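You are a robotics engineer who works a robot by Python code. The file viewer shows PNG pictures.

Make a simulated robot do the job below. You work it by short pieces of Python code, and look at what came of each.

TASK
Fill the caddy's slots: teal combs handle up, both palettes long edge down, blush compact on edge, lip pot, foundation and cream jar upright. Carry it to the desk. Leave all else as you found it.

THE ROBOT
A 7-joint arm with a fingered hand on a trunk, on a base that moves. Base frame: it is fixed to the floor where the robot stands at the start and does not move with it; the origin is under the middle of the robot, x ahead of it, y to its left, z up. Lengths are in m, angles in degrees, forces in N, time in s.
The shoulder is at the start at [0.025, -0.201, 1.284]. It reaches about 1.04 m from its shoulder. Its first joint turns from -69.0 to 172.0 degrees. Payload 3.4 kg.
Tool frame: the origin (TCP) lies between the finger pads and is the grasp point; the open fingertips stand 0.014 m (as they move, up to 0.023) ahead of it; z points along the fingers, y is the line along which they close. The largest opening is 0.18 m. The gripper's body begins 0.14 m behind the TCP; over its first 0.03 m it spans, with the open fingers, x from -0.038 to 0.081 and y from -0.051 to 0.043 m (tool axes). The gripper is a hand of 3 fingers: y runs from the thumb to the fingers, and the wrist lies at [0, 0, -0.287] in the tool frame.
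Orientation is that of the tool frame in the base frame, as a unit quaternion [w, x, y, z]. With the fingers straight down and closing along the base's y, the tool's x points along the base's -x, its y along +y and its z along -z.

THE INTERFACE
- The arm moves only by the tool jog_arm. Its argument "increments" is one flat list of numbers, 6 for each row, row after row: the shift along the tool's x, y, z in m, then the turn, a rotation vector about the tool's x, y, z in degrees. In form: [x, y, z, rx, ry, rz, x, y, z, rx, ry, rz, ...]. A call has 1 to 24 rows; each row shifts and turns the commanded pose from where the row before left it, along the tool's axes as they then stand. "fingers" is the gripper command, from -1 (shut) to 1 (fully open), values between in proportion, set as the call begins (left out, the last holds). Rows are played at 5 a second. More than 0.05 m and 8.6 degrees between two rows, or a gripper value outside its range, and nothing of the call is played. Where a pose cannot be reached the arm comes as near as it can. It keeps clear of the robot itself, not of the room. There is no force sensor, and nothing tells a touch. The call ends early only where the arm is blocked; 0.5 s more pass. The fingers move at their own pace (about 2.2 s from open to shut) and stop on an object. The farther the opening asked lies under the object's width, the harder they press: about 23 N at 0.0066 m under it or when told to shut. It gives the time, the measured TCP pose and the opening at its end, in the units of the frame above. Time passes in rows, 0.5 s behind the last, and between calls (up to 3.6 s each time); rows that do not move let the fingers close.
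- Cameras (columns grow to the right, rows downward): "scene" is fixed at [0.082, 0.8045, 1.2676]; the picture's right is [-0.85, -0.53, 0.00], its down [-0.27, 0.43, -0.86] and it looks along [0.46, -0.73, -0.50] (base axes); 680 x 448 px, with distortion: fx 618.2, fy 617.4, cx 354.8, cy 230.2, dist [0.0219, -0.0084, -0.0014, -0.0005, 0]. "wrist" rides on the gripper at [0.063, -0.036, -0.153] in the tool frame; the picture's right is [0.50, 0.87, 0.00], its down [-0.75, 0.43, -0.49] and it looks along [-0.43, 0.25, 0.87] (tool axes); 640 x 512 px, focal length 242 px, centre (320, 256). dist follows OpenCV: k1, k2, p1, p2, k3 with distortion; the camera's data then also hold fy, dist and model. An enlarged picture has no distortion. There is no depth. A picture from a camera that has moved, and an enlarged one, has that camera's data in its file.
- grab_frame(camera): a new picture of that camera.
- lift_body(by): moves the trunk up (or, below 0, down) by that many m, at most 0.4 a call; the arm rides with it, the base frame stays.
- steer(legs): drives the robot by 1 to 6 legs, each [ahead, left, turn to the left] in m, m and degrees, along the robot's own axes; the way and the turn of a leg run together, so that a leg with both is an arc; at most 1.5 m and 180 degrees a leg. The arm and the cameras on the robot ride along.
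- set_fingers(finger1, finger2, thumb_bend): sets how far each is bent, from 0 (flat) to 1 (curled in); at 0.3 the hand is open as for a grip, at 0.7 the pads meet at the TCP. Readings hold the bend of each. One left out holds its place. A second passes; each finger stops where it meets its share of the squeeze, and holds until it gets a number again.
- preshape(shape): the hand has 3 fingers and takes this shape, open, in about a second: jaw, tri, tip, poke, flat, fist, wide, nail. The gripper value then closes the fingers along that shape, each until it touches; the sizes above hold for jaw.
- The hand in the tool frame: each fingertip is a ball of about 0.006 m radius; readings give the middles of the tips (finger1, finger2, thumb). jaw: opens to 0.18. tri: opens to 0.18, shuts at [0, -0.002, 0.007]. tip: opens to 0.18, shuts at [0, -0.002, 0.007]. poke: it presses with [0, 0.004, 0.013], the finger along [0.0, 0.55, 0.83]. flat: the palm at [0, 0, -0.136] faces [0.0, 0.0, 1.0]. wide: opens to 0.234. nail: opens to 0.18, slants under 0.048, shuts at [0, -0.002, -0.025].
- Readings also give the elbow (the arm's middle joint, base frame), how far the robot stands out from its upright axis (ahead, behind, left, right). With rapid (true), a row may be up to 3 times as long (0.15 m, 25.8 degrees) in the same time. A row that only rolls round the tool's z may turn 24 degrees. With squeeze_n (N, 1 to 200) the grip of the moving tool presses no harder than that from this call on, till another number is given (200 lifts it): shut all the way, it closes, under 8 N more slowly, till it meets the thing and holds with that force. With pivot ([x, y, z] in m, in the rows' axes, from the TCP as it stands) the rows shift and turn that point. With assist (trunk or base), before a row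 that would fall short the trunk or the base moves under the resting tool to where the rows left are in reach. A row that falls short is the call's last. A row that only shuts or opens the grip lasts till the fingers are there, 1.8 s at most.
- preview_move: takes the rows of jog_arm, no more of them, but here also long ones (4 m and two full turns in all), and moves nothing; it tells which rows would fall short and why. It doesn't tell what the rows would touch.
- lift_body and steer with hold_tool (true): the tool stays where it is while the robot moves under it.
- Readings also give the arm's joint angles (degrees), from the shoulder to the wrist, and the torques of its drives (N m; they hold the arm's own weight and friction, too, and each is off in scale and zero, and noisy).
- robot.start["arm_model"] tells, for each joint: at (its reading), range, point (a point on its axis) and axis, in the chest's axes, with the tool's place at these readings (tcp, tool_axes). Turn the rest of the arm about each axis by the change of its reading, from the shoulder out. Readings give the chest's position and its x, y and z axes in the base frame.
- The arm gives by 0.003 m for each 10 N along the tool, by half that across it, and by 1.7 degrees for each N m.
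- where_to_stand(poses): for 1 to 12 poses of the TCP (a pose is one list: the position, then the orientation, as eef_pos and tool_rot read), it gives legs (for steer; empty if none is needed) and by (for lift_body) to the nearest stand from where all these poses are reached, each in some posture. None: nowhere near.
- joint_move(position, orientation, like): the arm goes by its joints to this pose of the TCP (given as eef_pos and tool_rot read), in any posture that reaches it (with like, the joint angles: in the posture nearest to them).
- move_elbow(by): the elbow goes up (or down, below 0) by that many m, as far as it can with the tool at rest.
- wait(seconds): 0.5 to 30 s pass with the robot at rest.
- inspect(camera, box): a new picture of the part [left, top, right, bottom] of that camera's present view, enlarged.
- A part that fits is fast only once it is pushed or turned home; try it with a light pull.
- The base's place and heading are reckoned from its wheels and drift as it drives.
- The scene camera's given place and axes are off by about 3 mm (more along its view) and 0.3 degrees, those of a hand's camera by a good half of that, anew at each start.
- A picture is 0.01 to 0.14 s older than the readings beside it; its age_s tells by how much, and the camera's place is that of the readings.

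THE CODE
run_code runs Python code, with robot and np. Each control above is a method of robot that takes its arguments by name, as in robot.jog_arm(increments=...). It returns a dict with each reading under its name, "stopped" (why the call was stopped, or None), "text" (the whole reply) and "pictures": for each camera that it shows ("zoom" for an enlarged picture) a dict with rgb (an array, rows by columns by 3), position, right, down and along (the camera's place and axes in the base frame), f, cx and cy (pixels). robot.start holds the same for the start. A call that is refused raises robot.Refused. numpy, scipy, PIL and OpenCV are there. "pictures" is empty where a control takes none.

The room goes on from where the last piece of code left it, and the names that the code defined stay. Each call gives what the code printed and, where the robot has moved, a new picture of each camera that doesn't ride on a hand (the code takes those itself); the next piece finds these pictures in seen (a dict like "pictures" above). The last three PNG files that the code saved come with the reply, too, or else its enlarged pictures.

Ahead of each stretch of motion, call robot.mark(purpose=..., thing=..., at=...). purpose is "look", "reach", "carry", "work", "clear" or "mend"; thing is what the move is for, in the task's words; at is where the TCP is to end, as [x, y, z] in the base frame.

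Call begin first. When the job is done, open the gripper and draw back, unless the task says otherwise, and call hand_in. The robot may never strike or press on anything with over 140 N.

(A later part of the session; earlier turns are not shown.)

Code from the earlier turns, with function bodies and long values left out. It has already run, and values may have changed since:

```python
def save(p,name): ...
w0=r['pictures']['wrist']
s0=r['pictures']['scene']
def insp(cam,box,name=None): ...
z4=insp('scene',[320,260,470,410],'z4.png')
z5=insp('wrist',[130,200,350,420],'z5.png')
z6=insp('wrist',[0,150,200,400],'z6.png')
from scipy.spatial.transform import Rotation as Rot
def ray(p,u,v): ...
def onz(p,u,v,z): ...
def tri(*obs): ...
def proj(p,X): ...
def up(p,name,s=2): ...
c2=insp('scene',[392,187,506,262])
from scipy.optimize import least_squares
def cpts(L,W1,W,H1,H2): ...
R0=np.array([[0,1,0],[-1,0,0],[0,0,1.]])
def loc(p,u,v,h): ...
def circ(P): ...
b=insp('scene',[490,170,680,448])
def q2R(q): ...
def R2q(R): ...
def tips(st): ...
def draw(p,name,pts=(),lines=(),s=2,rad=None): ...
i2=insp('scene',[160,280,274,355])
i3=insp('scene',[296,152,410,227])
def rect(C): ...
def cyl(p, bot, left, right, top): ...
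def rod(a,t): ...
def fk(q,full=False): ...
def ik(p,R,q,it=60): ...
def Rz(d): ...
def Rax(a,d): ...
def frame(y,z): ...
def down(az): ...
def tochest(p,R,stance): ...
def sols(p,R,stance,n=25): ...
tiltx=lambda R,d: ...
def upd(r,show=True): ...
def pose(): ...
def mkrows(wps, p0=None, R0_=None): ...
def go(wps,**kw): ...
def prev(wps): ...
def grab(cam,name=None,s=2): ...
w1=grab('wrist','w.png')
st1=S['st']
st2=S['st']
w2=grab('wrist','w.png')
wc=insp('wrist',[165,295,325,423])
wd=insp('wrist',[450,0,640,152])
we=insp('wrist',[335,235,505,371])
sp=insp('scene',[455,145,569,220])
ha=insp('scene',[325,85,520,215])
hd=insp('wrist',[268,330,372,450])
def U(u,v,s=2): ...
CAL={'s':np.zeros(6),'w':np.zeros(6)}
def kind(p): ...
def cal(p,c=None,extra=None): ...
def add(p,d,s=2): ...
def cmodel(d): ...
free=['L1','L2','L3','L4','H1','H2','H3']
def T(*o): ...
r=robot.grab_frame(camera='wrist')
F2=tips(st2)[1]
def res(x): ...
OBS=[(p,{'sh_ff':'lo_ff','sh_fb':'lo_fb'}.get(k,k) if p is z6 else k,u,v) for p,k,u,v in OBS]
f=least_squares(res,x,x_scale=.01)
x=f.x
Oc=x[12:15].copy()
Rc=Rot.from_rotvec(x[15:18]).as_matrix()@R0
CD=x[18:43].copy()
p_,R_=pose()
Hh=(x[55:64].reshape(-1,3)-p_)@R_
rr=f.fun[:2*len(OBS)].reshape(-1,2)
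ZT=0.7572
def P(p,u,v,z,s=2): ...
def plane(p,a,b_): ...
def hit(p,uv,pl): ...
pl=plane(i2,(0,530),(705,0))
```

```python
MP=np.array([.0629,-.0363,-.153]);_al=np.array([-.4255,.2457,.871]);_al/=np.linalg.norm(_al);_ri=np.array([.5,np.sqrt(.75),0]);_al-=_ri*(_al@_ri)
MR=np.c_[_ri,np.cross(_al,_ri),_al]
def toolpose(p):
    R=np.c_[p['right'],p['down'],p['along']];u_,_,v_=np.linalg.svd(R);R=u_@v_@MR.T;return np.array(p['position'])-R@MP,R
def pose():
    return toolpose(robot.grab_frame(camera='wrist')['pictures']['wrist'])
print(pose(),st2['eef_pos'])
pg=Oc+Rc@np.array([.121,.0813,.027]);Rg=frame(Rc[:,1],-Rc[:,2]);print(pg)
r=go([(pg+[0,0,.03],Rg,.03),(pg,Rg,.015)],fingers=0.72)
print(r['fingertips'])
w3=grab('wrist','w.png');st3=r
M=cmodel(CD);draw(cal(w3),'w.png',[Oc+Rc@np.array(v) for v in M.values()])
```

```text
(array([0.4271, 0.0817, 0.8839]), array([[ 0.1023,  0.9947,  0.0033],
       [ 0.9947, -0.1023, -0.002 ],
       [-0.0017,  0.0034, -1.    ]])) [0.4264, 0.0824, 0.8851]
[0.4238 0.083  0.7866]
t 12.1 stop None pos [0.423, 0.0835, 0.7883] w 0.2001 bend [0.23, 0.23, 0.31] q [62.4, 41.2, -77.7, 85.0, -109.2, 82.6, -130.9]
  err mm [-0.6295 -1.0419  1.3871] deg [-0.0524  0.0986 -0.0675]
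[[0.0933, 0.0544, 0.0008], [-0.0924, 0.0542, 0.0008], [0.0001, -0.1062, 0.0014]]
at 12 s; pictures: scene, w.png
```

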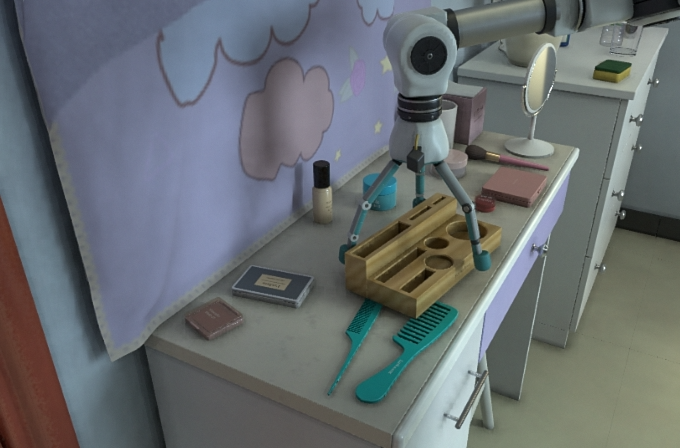

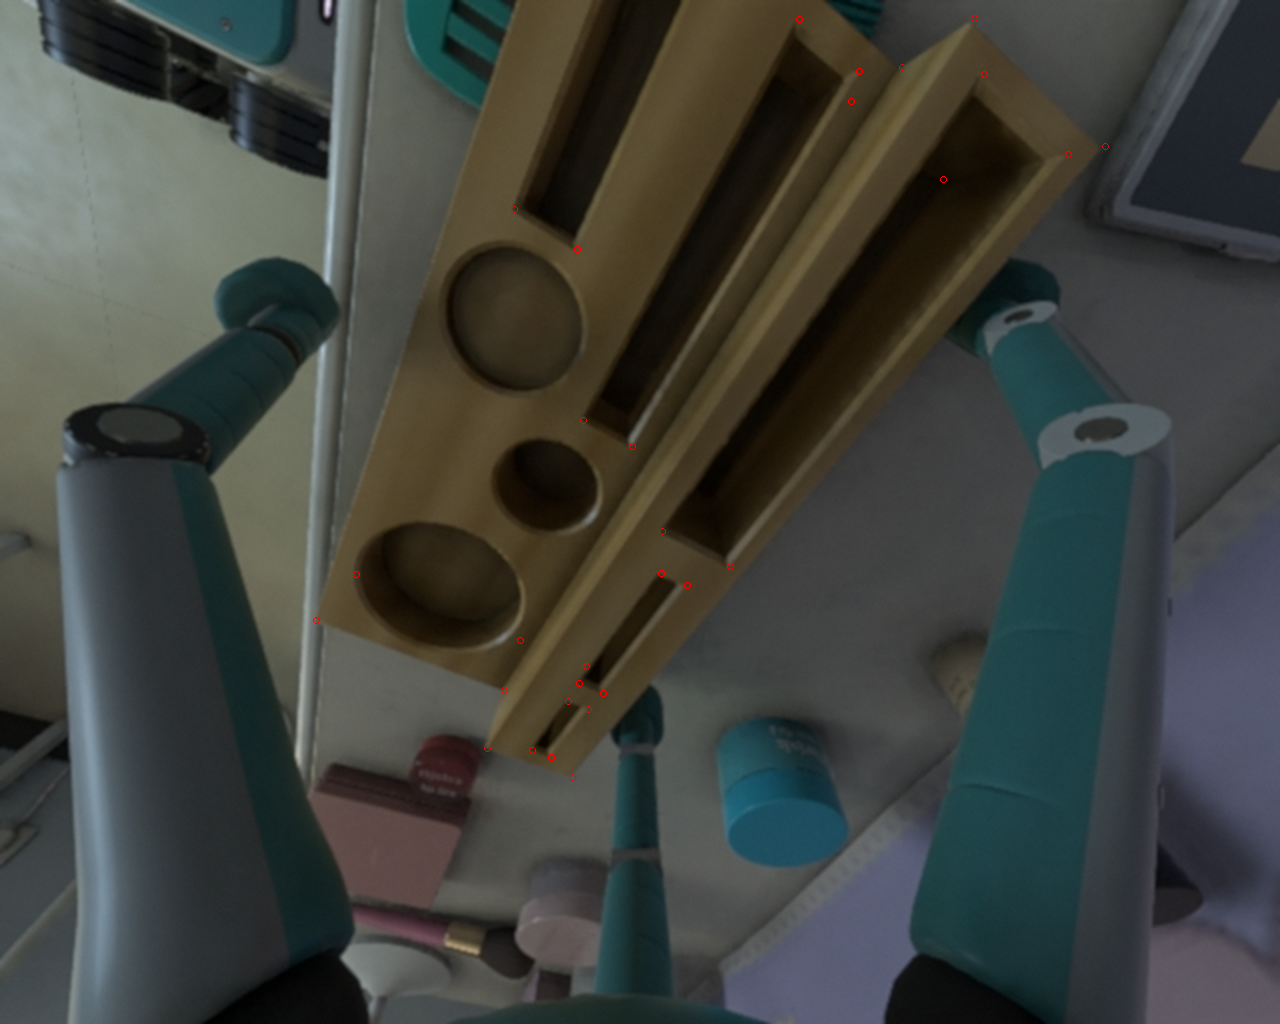

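```python
w3a=insp('wrist',[370,0,570,160]); up(w3a,'a.png')
w3b=insp('wrist',[150,200,390,392]); up(w3b,'b.png')
h3a=insp('scene',[330,170,500,282]); up(h3a,'c.png')
w3c=insp('wrist',[460,110,640,254]);w3d=insp('wrist',[0,110,180,254])
```

```text
at 12 s; pictures: a.png, b.png, c.png
```

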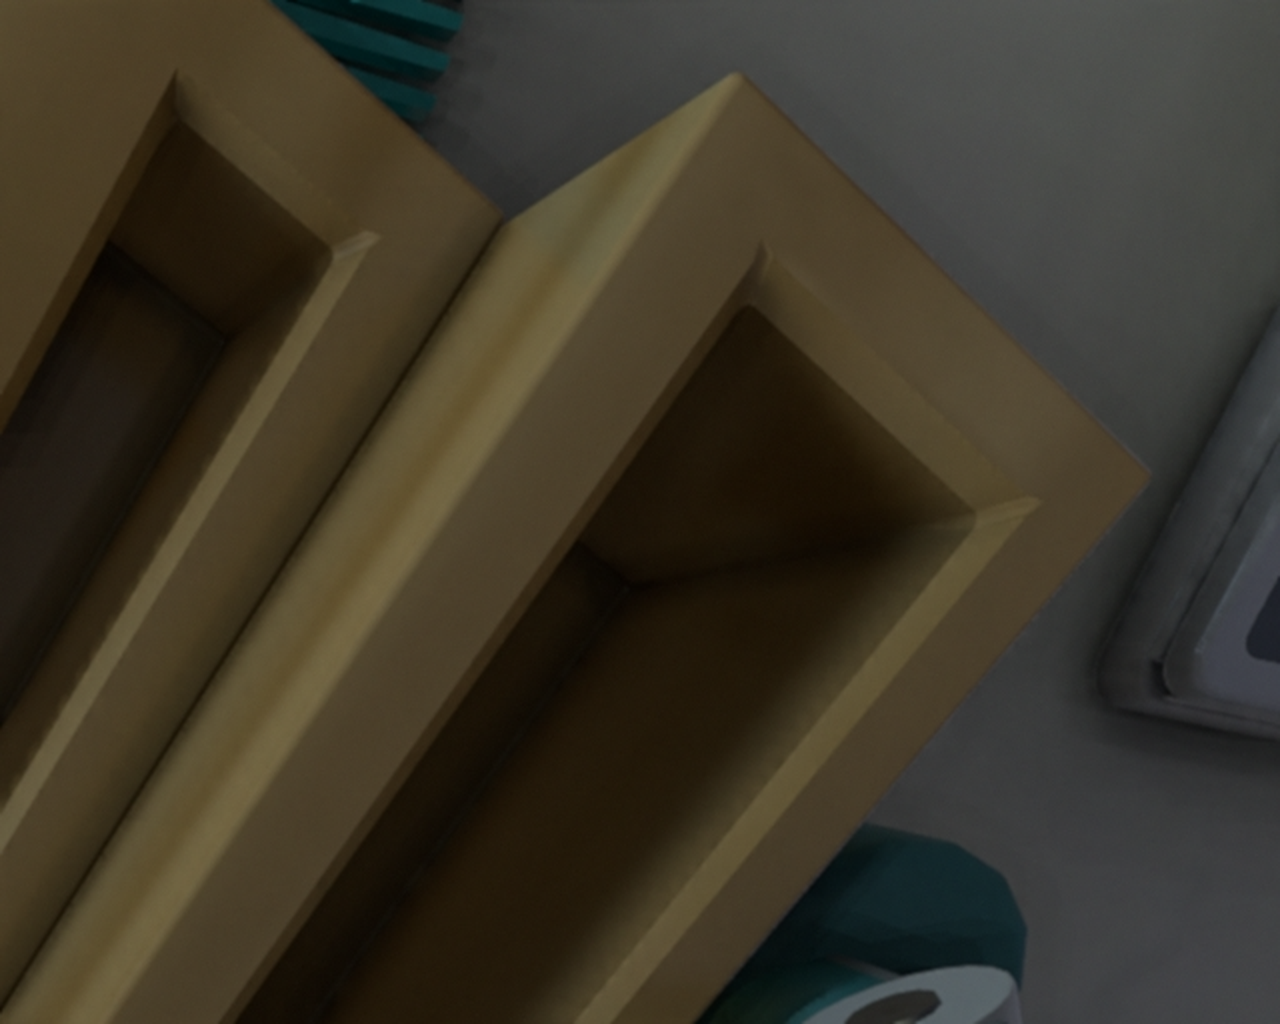

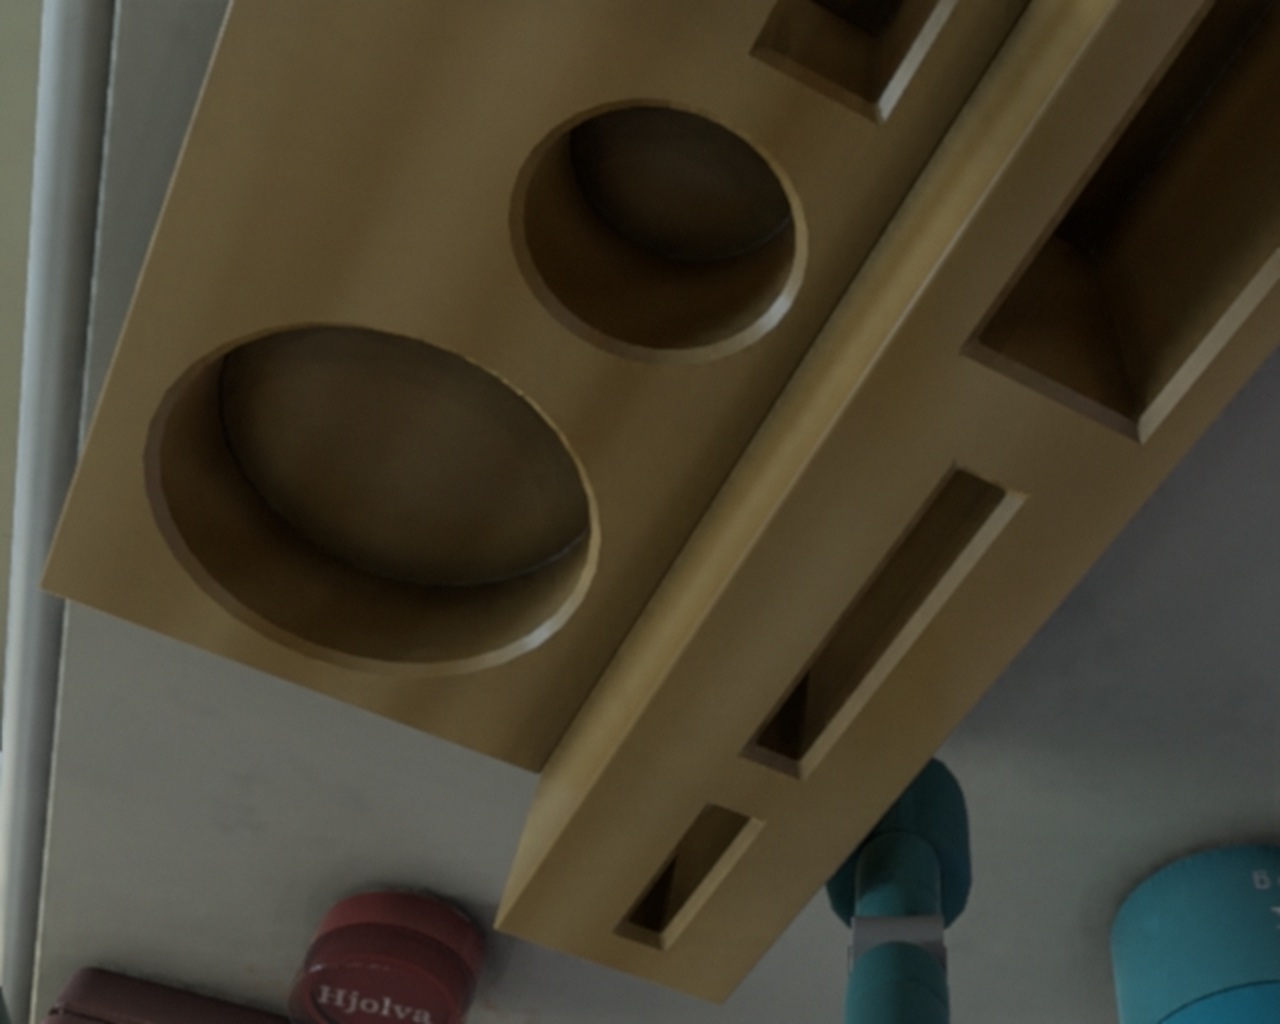

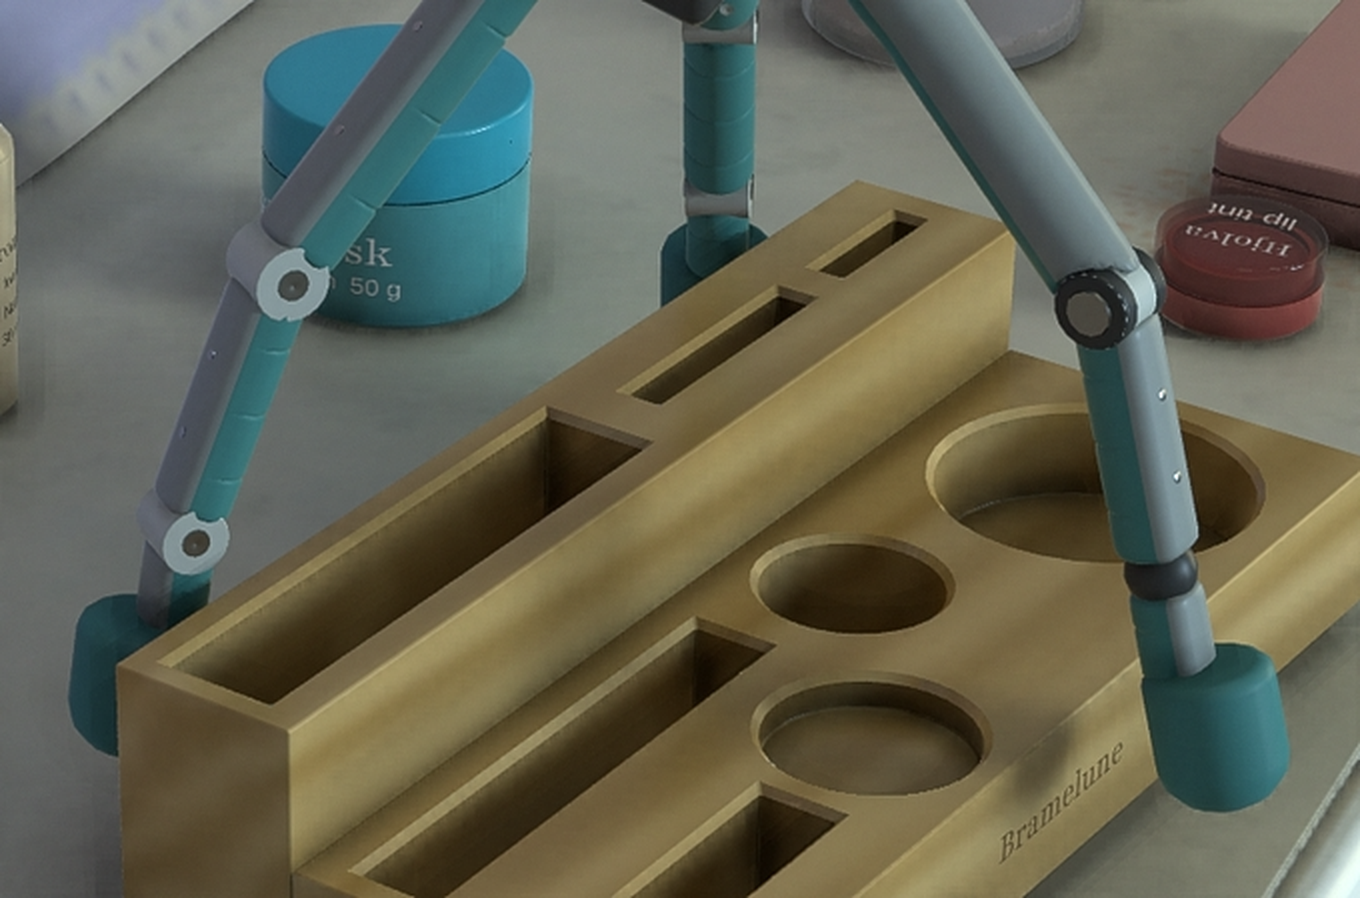

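```python
add(w3a,dict(lo_nf=(176,69),lo_nb=(381,236),nm1=(503,220),nm2=(738,70),nb2=(1152,474),bk_nf=(764,240),bk_nb=(1042,501)))
add(w3b,dict(lo_ff=(750,51),lo_fb=(881,124),bk_ff=(958,352),bk_fb=(1142,444),c1_nf=(953,461),c1_nb=(1028,495),c1_ff=(741,756),c1_fb=(801,779),c2_nf=(707,802),c2_nb=(766,821),c2_ff=(613,933),c2_fb=(665,950),fft=(41,589),fm1=(539,772),fm2=(495,928),fb2=(724,1003)))
add(h3a,dict(G1=(294,286),G2=(196,542),G3=(1089,314)));add(w3,dict(G1=(1101,429),G2=(1019,316),G3=(141,424)))
free=['L1','L2','L3','L4','H1','H2','H3','G1','G2','G3']
def gid(p): return tuple(np.round(p['position'],4))
groups=sorted({gid(p) for p,_,_,_ in OBS if kind(p)=='w'})
gpic={gid(p):p for p,_,_,_ in OBS if kind(p)=='w'}
f2loc=np.array(st2['fingertips'][1])
def unp(x):
    return x[:6],x[6:12],x[12:18],x[18:43],x[43:43+3*len(free)].reshape(-1,3),dict(zip(groups,x[43+3*len(free):].reshape(-1,6)))
def res(x):
    cs,cw,cp,cd,fp,E=unp(x);R=Rot.from_rotvec(cp[3:]).as_matrix()@R0;M={k:cp[:3]+R@np.array(v) for k,v in cmodel(cd).items()}
    M.update(zip(free,fp));r=[];cache={}
    tp={g:toolpose(cal(gpic[g],E[g])) for g in groups}
    p2,R2=tp[gid(w2)];p3,R3=tp[gid(w3)];M['F2']=p2+R2@f2loc
    for p,k,u,v in OBS:
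        if id(p) not in cache: cache[id(p)]=cal(p,cs) if kind(p)=='s' else cal(p,cw,E[gid(p)])
        r+=list((proj(cache[id(p)],M[k])[0]-(u,v))/(1.0 if p is not w3 else .5))
    r+=list(cs/[.004,.004,.006,.006,.006,.006])+list(cw/[.002,.002,.003,.004,.004,.004])
    for e in E.values(): r+=list(e/[.0007,.0007,.0007,.0015,.0015,.0015])
    r+=[(M[n][2]-M['L1'][2])/.0002 for n in ('L2','L3','L4')]
    for (pp,RR),n in (((p2,R2),'H'),((p3,R3),'G')):
        r+=[((((M[n+'1']-pp)@RR)@Rz(30))[1]+.0077)/.0005,((((M[n+'2']-pp)@RR)@Rz(30))[1]+.0071)/.0005]
    return np.array(r)
X0=np.ravel([tri(*[(cal(p),u,v) for p,k,u,v in OBS if k==n])[0] for n in free])
f=least_squares(res,np.r_[x[:43],X0,np.zeros(6*len(groups))],x_scale=.01)
x=f.x;cs,cw,cp,cd,fp,E=unp(x)
print('rms',f.fun.std(),np.abs(f.fun).max());print('scene',cs[:3]*1e3,np.degrees(cs[3:]),'wrist',cw[:3]*1e3,np.degrees(cw[3:]))
for g,e in E.items():print(g,e[:3]*1e3,np.degrees(e[3:]))
print('caddy',cp[:3],np.degrees(cp[3:]),cd[:5]);print(cd[5:].reshape(5,4));print(fp)
CAL['s'],CAL['w']=cs.copy(),cw.copy();Oc=cp[:3].copy();Rc=Rot.from_rotvec(cp[3:]).as_matrix()@R0;CD=cd.copy()
for k in ('nfb','nb0','ffb','fb0'):print(k,Oc+Rc@np.array(cmodel(CD)[k]))
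print('tcp in caddy',Rc.T@(pose()[0]-Oc))
```

```text
rms 0.7142563828463006 3.2819014331190033
scene [ 5.2648 -0.2461 -4.0791] [ 0.4062 -0.1224 -0.2342] wrist [0.5316 0.8044 2.0537] [ 0.1133  0.144  -0.1198]
(np.float64(0.1233), np.float64(0.274), np.float64(1.0201)) [0.1188 0.3512 0.3644] [-0.0023 -0.0011  0.0499]
(np.float64(0.3969), np.float64(0.1483), np.float64(1.0367)) [-0.4216  0.2129  0.1192] [ 0.0074 -0.0107 -0.0126]
(np.float64(0.3991), np.float64(0.1473), np.float64(0.9424)) [ 0.1135  0.0046 -0.1267] [-0.0003  0.0013 -0.0325]
caddy [0.3538 0.212  0.7626] [ 0.3637  2.0172 -5.8166] [0.2423 0.0814 0.1188 0.0314 0.0596]
[[0.0058 0.0712 0.0144 0.0327]
 [0.0055 0.1131 0.0555 0.0737]
 [0.0044 0.1221 0.0888 0.1137]
 [0.135  0.1913 0.0964 0.1061]
 [0.2015 0.2345 0.097  0.1055]]
[[0.5343 0.2616 0.7688]
 [0.5789 0.2729 0.7689]
 [0.586  0.2459 0.7689]
 [0.5415 0.2345 0.7688]
 [0.4702 0.1548 0.9721]
 [0.4826 0.1708 0.9257]
 [0.341  0.0975 0.973 ]
 [0.468  0.1521 0.8723]
 [0.4781 0.1676 0.8252]
 [0.3438 0.0975 0.8778]]
nfb [0.3538 0.212  0.7626]
nb0 [0.4719 0.2    0.7584]
ffb [ 0.3292 -0.0291  0.7615]
fb0 [ 0.4473 -0.0411  0.7573]
tcp in caddy [0.1223 0.0812 0.0289]
at 12 s; pictures: none, as the robot has not moved
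```

```python
def grip(v,n=1,**kw):
    r=upd(robot.jog_arm(increments=[0.]*6*n,fingers=v,**kw));print('  tips',r['fingertips']);return r
r=grip(-1)
w4=grab('wrist');draw(cal(w4),'w.png',[Oc+Rc@np.array(v) for v in cmodel(CD).values()])
print(Rc.T@(tips(r)-Oc).T)
```

```text
t 14.0 stop None pos [0.4233, 0.0836, 0.7884] w 0.1577 bend [0.38, 0.36, 0.34] q [62.4, 41.2, -77.7, 85.1, -109.2, 82.6, -130.8]
  tips [[0.066, 0.0414, 0.0073], [-0.0723, 0.0425, 0.0079], [-0.0001, -0.0859, 0.0071]]
[[ 0.0547  0.193   0.1204]
 [ 0.1228  0.1234 -0.0047]
 [ 0.0218  0.0213  0.0223]]
at 14 s; pictures: scene, w.png
```

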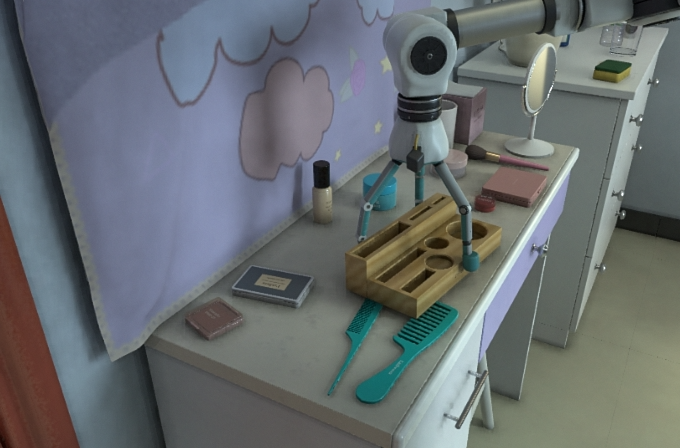

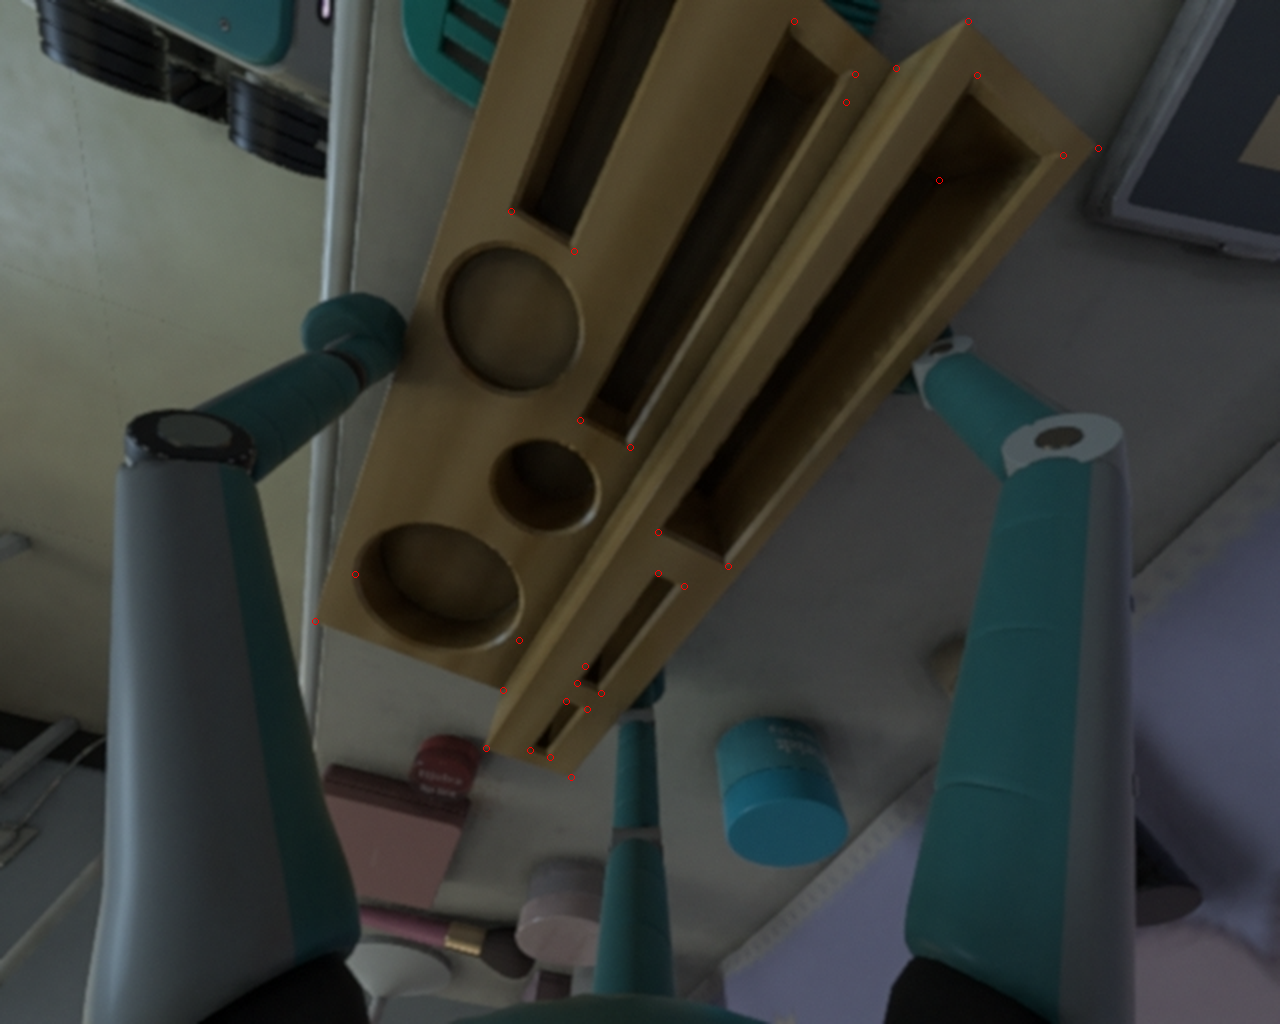

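```python
ZT=0.7568
p,R=pose();tO=R.T@(Oc-p);tR=R.T@Rc
On=np.array([.345,.145,ZT]);Rn=Rz(4)@R0
Rt=Rn@tR.T;pt=On-Rt@tO;print(pt)
robot.mark(purpose='carry',thing='caddy',at=pt.tolist())
r=go([(p+[0,0,.008],R,.004),(p+[0,0,.022],R,.008),(pt+[0,0,.02],Rt,.02,4),(pt+[0,0,.004],Rt,.008),(pt+[0,0,-.001],Rt,.003)])
print(r['fingertips'],r['joint torques'])
w5=grab('wrist');draw(cal(w5),'w.png',[On+Rn@np.array(v) for v in cmodel(CD).values()])
z=insp('scene',[340,170,530,320]);draw(cal(z),'a.png',[On+Rn@np.array(v) for v in cmodel(CD).values()])
```

```text
[0.4348 0.0289 0.7858]
t 16.9 stop None pos [0.4355, 0.0325, 0.7897] w 0.1403 bend [0.49, 0.48, 0.35] q [62.7, 46.5, -77.9, 85.4, -109.3, 79.5, -145.0]
  err mm [0.8956 1.3251 5.1667] deg [-0.0851 -0.4934  0.0559]
[[0.042, 0.036, 0.01], [-0.0418, 0.0359, 0.012], [0.0005, -0.091, 0.006]] [17.96, 5.3, 7.69, 1.05, 0.19, -0.06, -0.04]
at 17 s; pictures: scene, w.png, a.png
```

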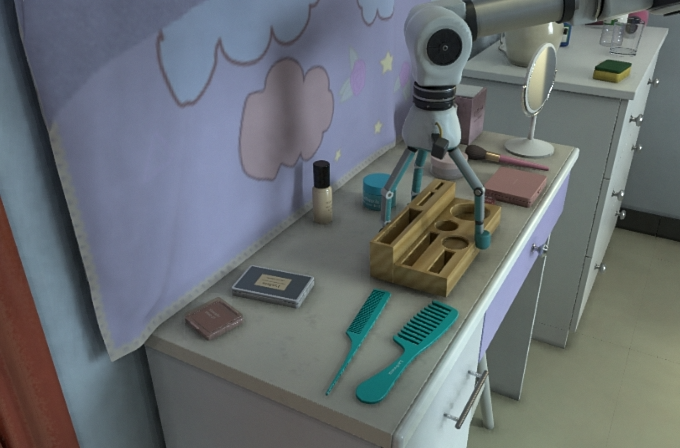

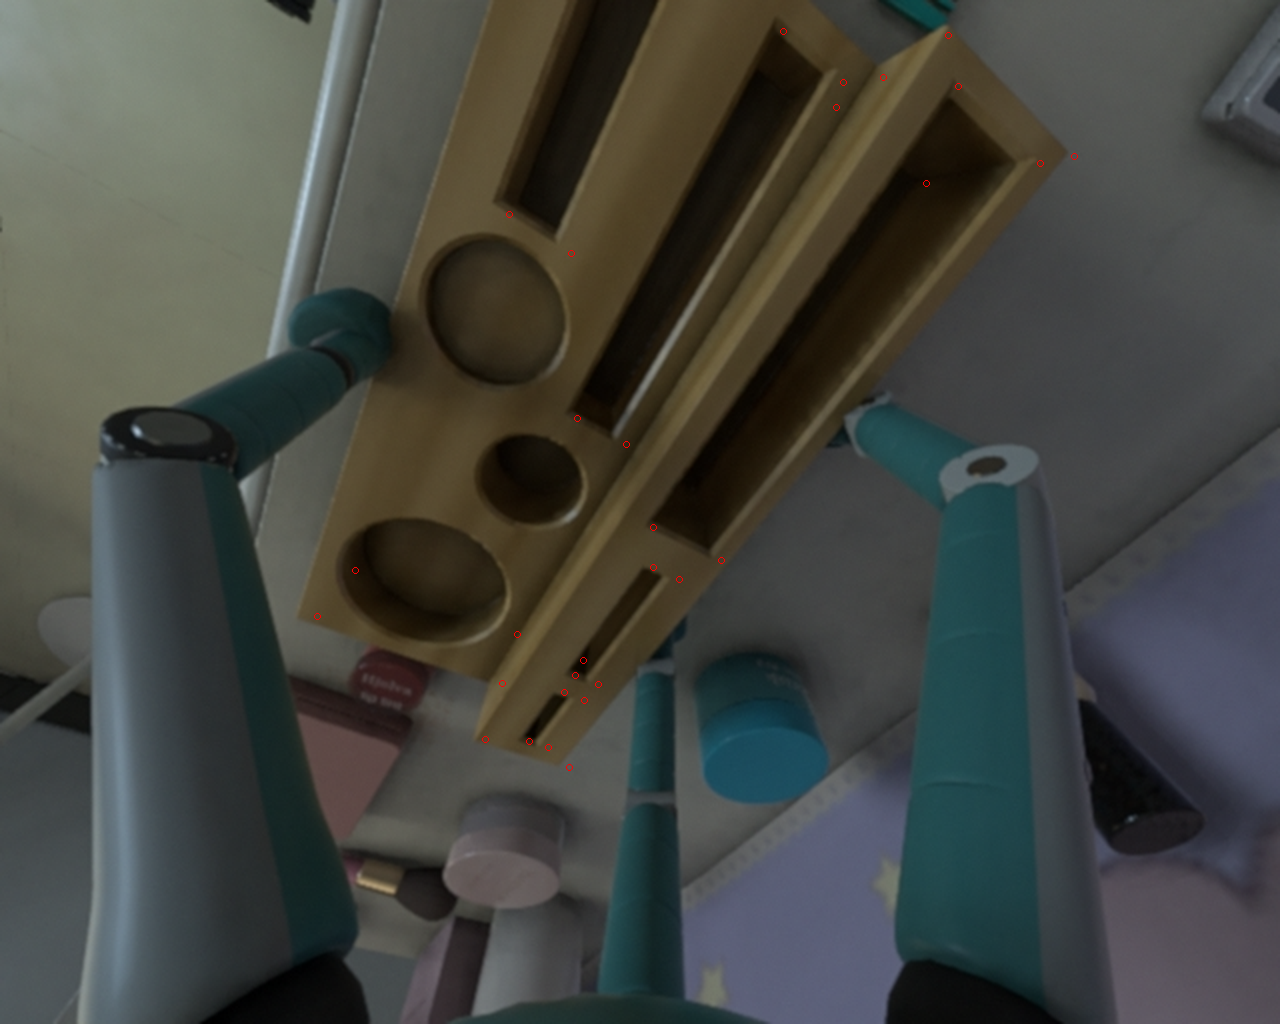

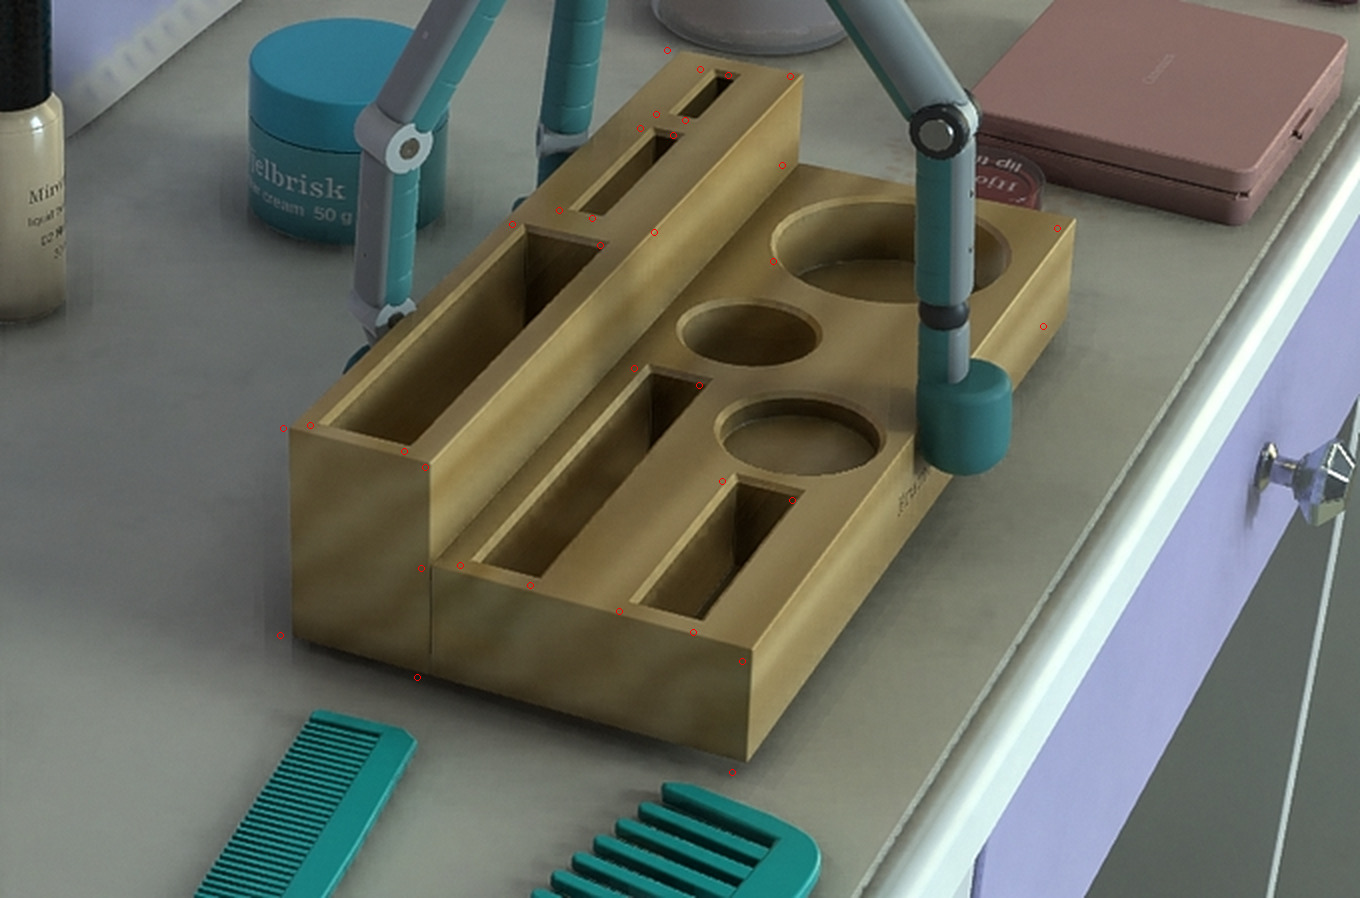

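```python
robot.mark(purpose='clear',thing='caddy',at=[0.435,0.03,0.86])
r=upd(robot.preshape(shape='nail'));print(r['fingertips'])
p,R=pose();print(p)
robot.mark(purpose='reach',thing='tail comb',at=[0.405,0.26,0.77])
r=go([(p+[0,0,.07],R,.025),([.425,.08,.885],down(6),.04),([.405,.25,.86],down(11),.045)])
print(r['fingertips'])
w6=grab('wrist','w.png');st6=r
```

```text
t 17.8 stop None pos [0.4354, 0.0299, 0.7842] w 0.1803 bend [0.3, 0.3, 0.3] q [62.4, 46.2, -77.9, 84.4, -108.7, 79.4, -145.8]
[[0.0831, 0.0492, 0.0077], [-0.0833, 0.0475, 0.008], [-0.0001, -0.0973, 0.0074]]
[0.4352 0.0293 0.7847]
t 20.3 stop None pos [0.4036, 0.2506, 0.8588] w 0.1803 bend [0.3, 0.3, 0.29] q [69.6, 23.7, -79.6, 87.6, -109.6, 90.6, -129.0]
  err mm [ 0.5172  0.037  -0.2298] deg [0.0118 0.0223 0.1484]
[[0.0831, 0.0492, 0.0077], [-0.0833, 0.0475, 0.008], [-0.0001, -0.0973, 0.0074]]
at 20 s; pictures: scene, w.png
```

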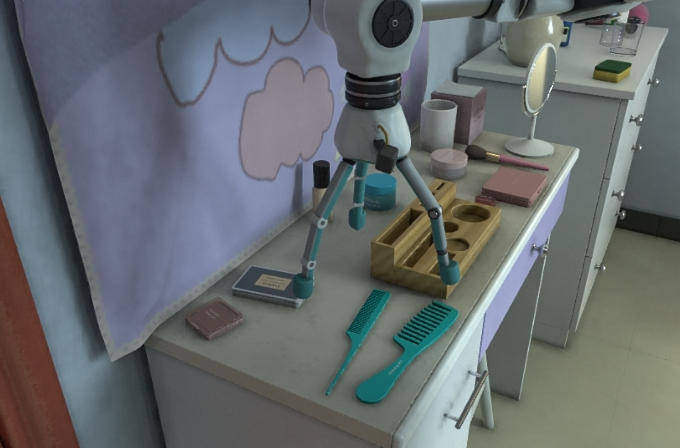

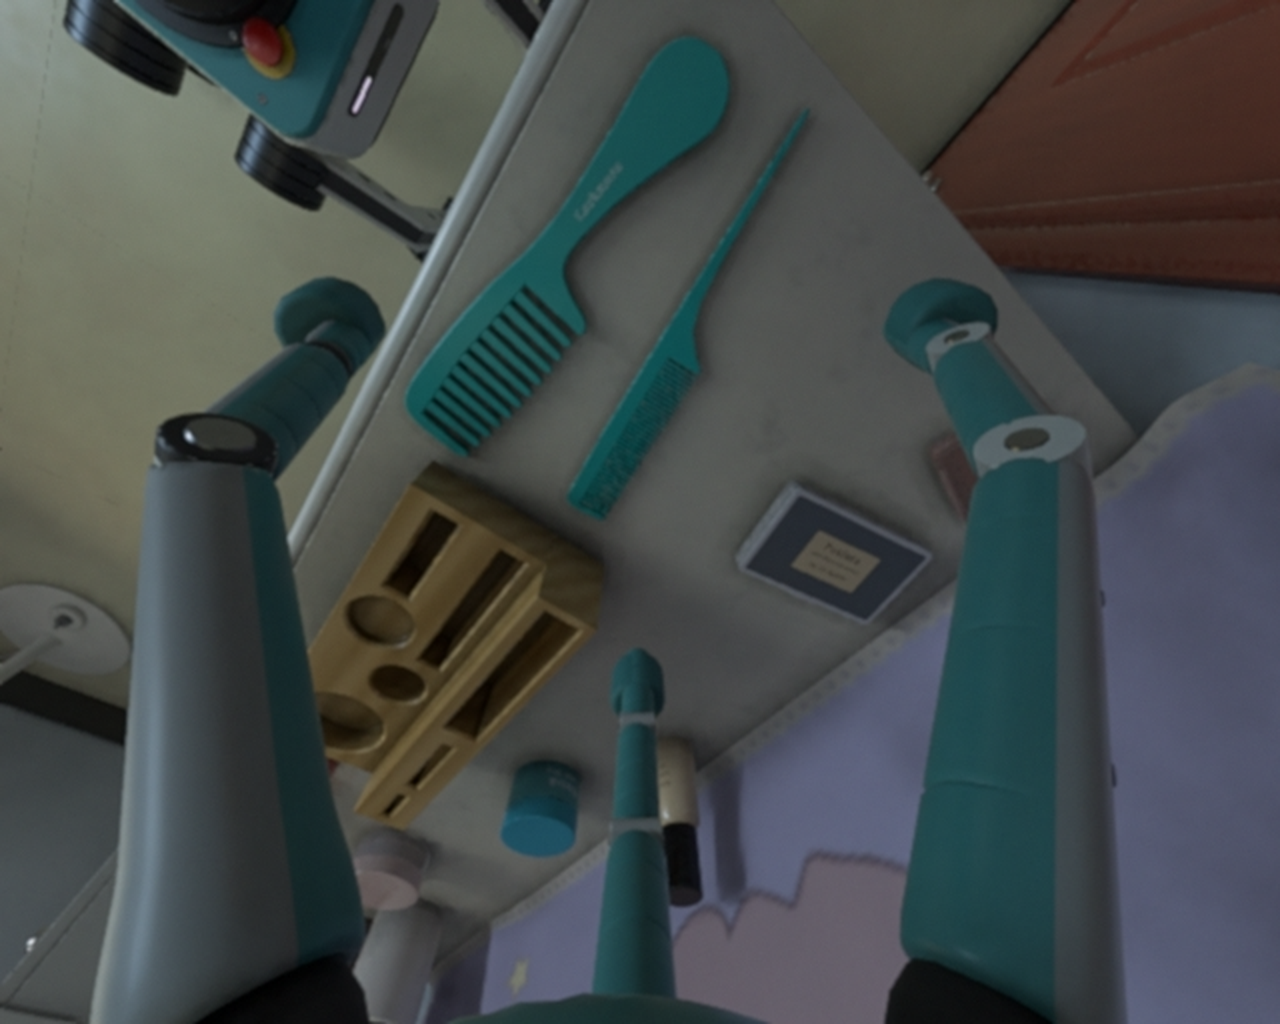

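```python
k1=insp('wrist',[190,10,420,270]); up(k1,'a.png')
k2=insp('wrist',[140,220,340,420]); up(k2,'b.png')
k3=insp('scene',[315,280,475,410]); up(k3,'c.png')
k4=insp('scene',[360,175,510,305])
k5=insp('wrist',[360,200,500,320])
```

```text
at 20 s; pictures: a.png, b.png, c.png
```

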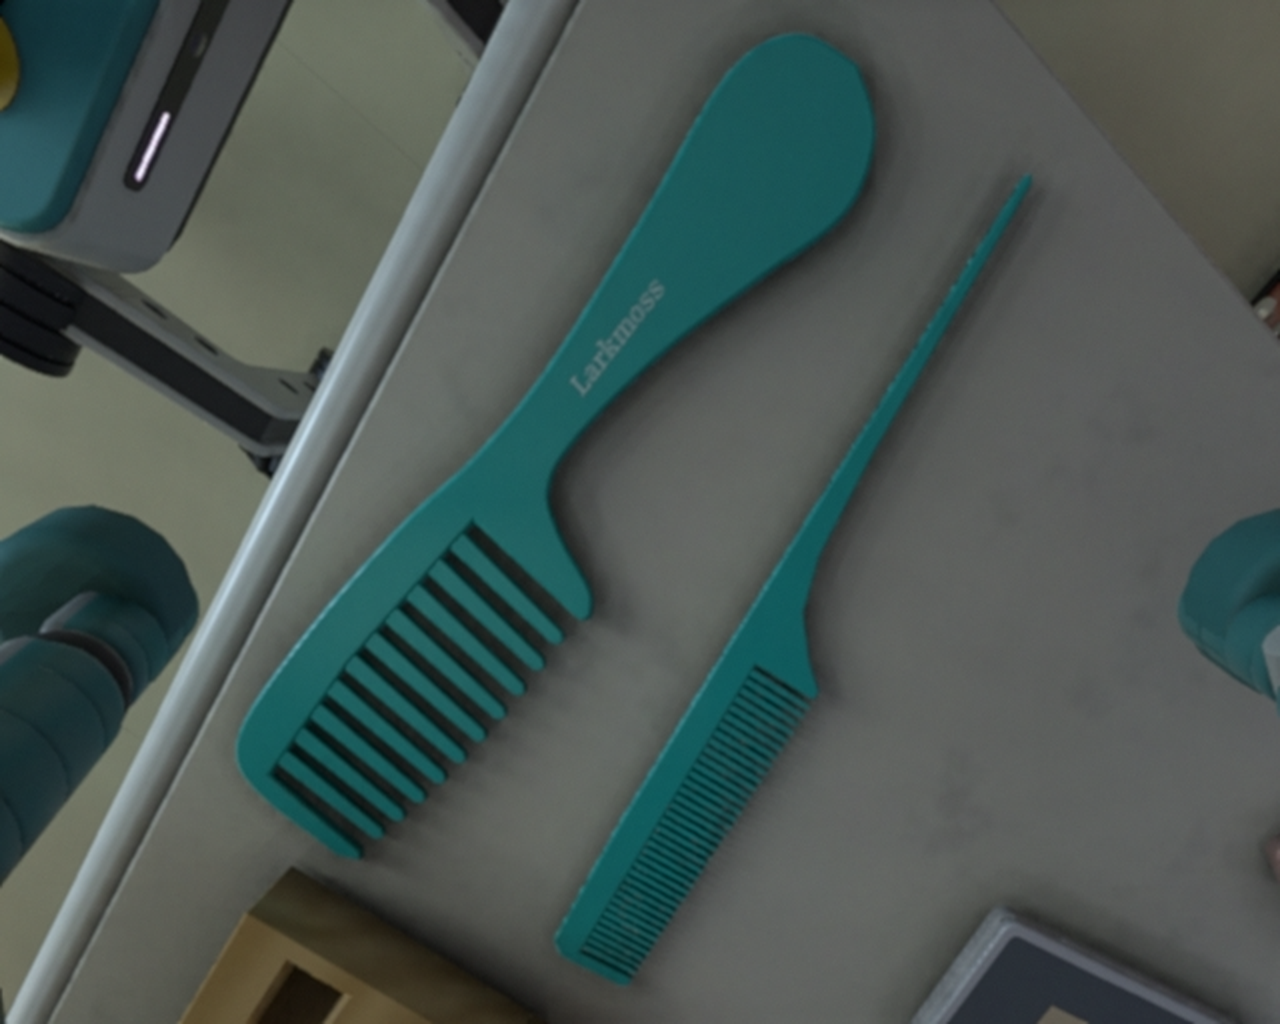

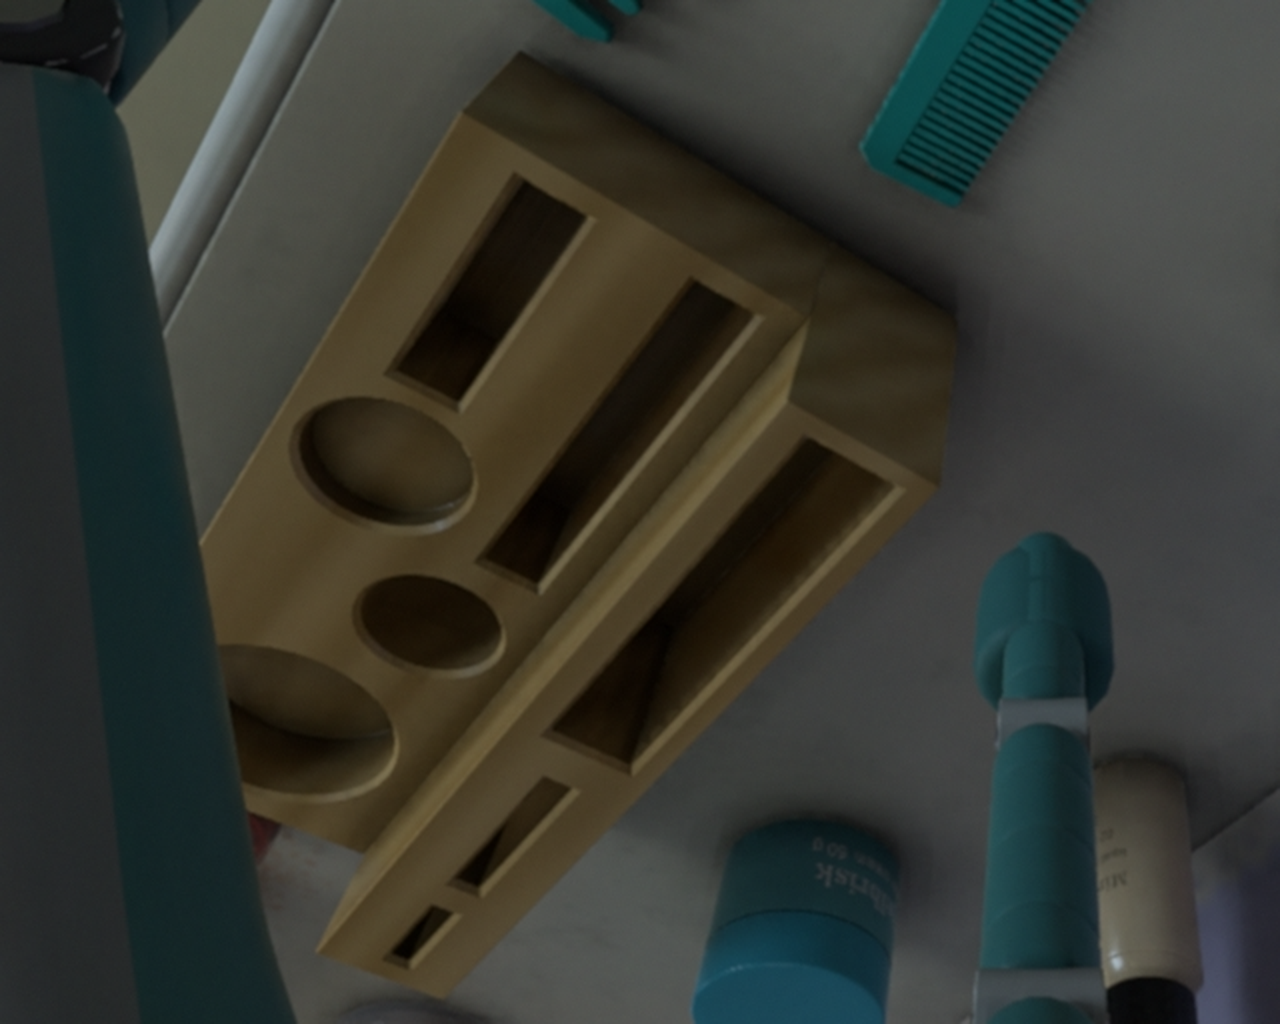

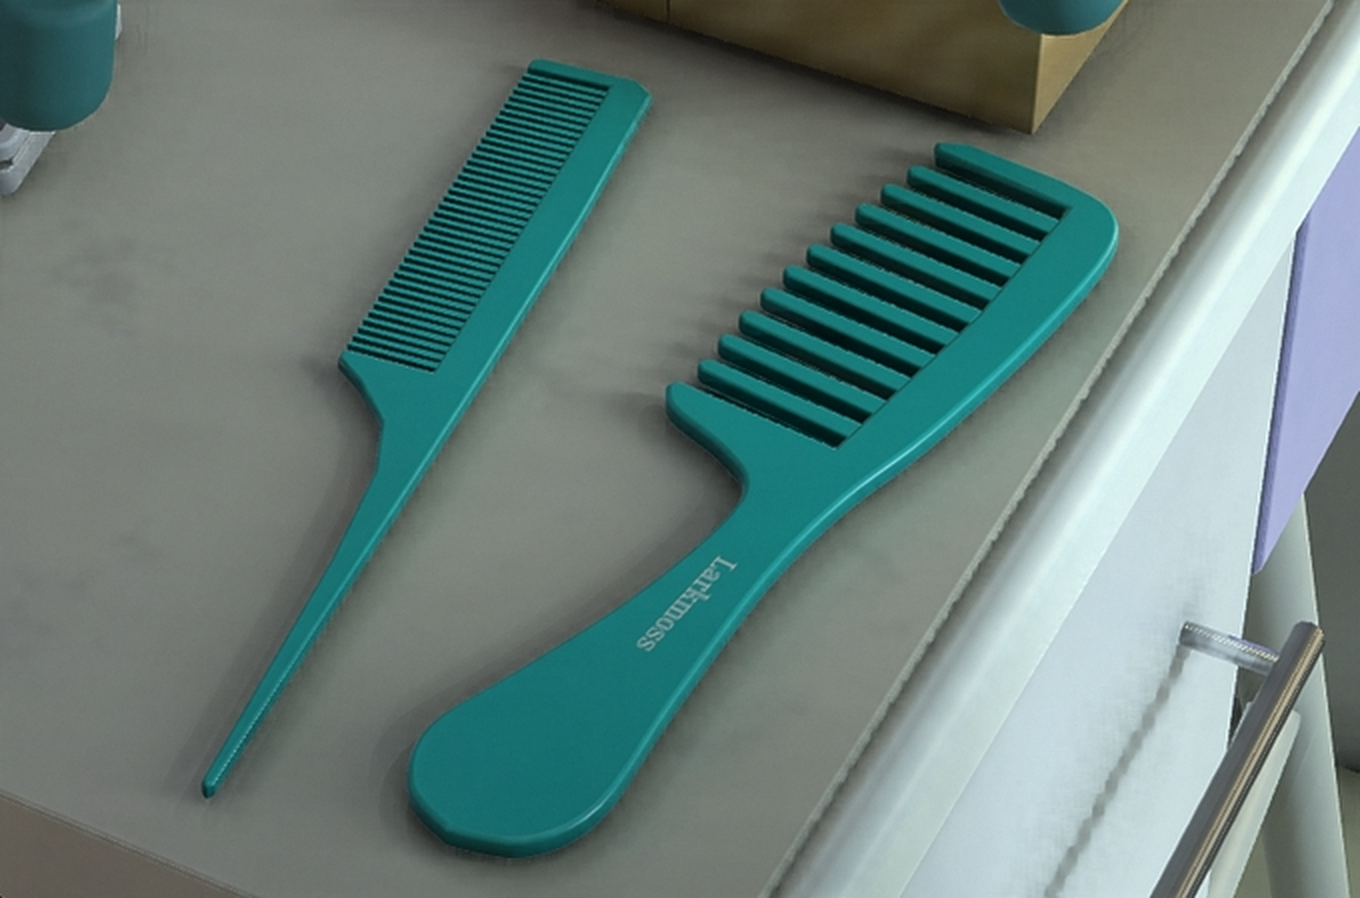

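```python
up(k4,'a.png');up(k5,'b.png')
```

```text
at 20 s; pictures: a.png, b.png
```

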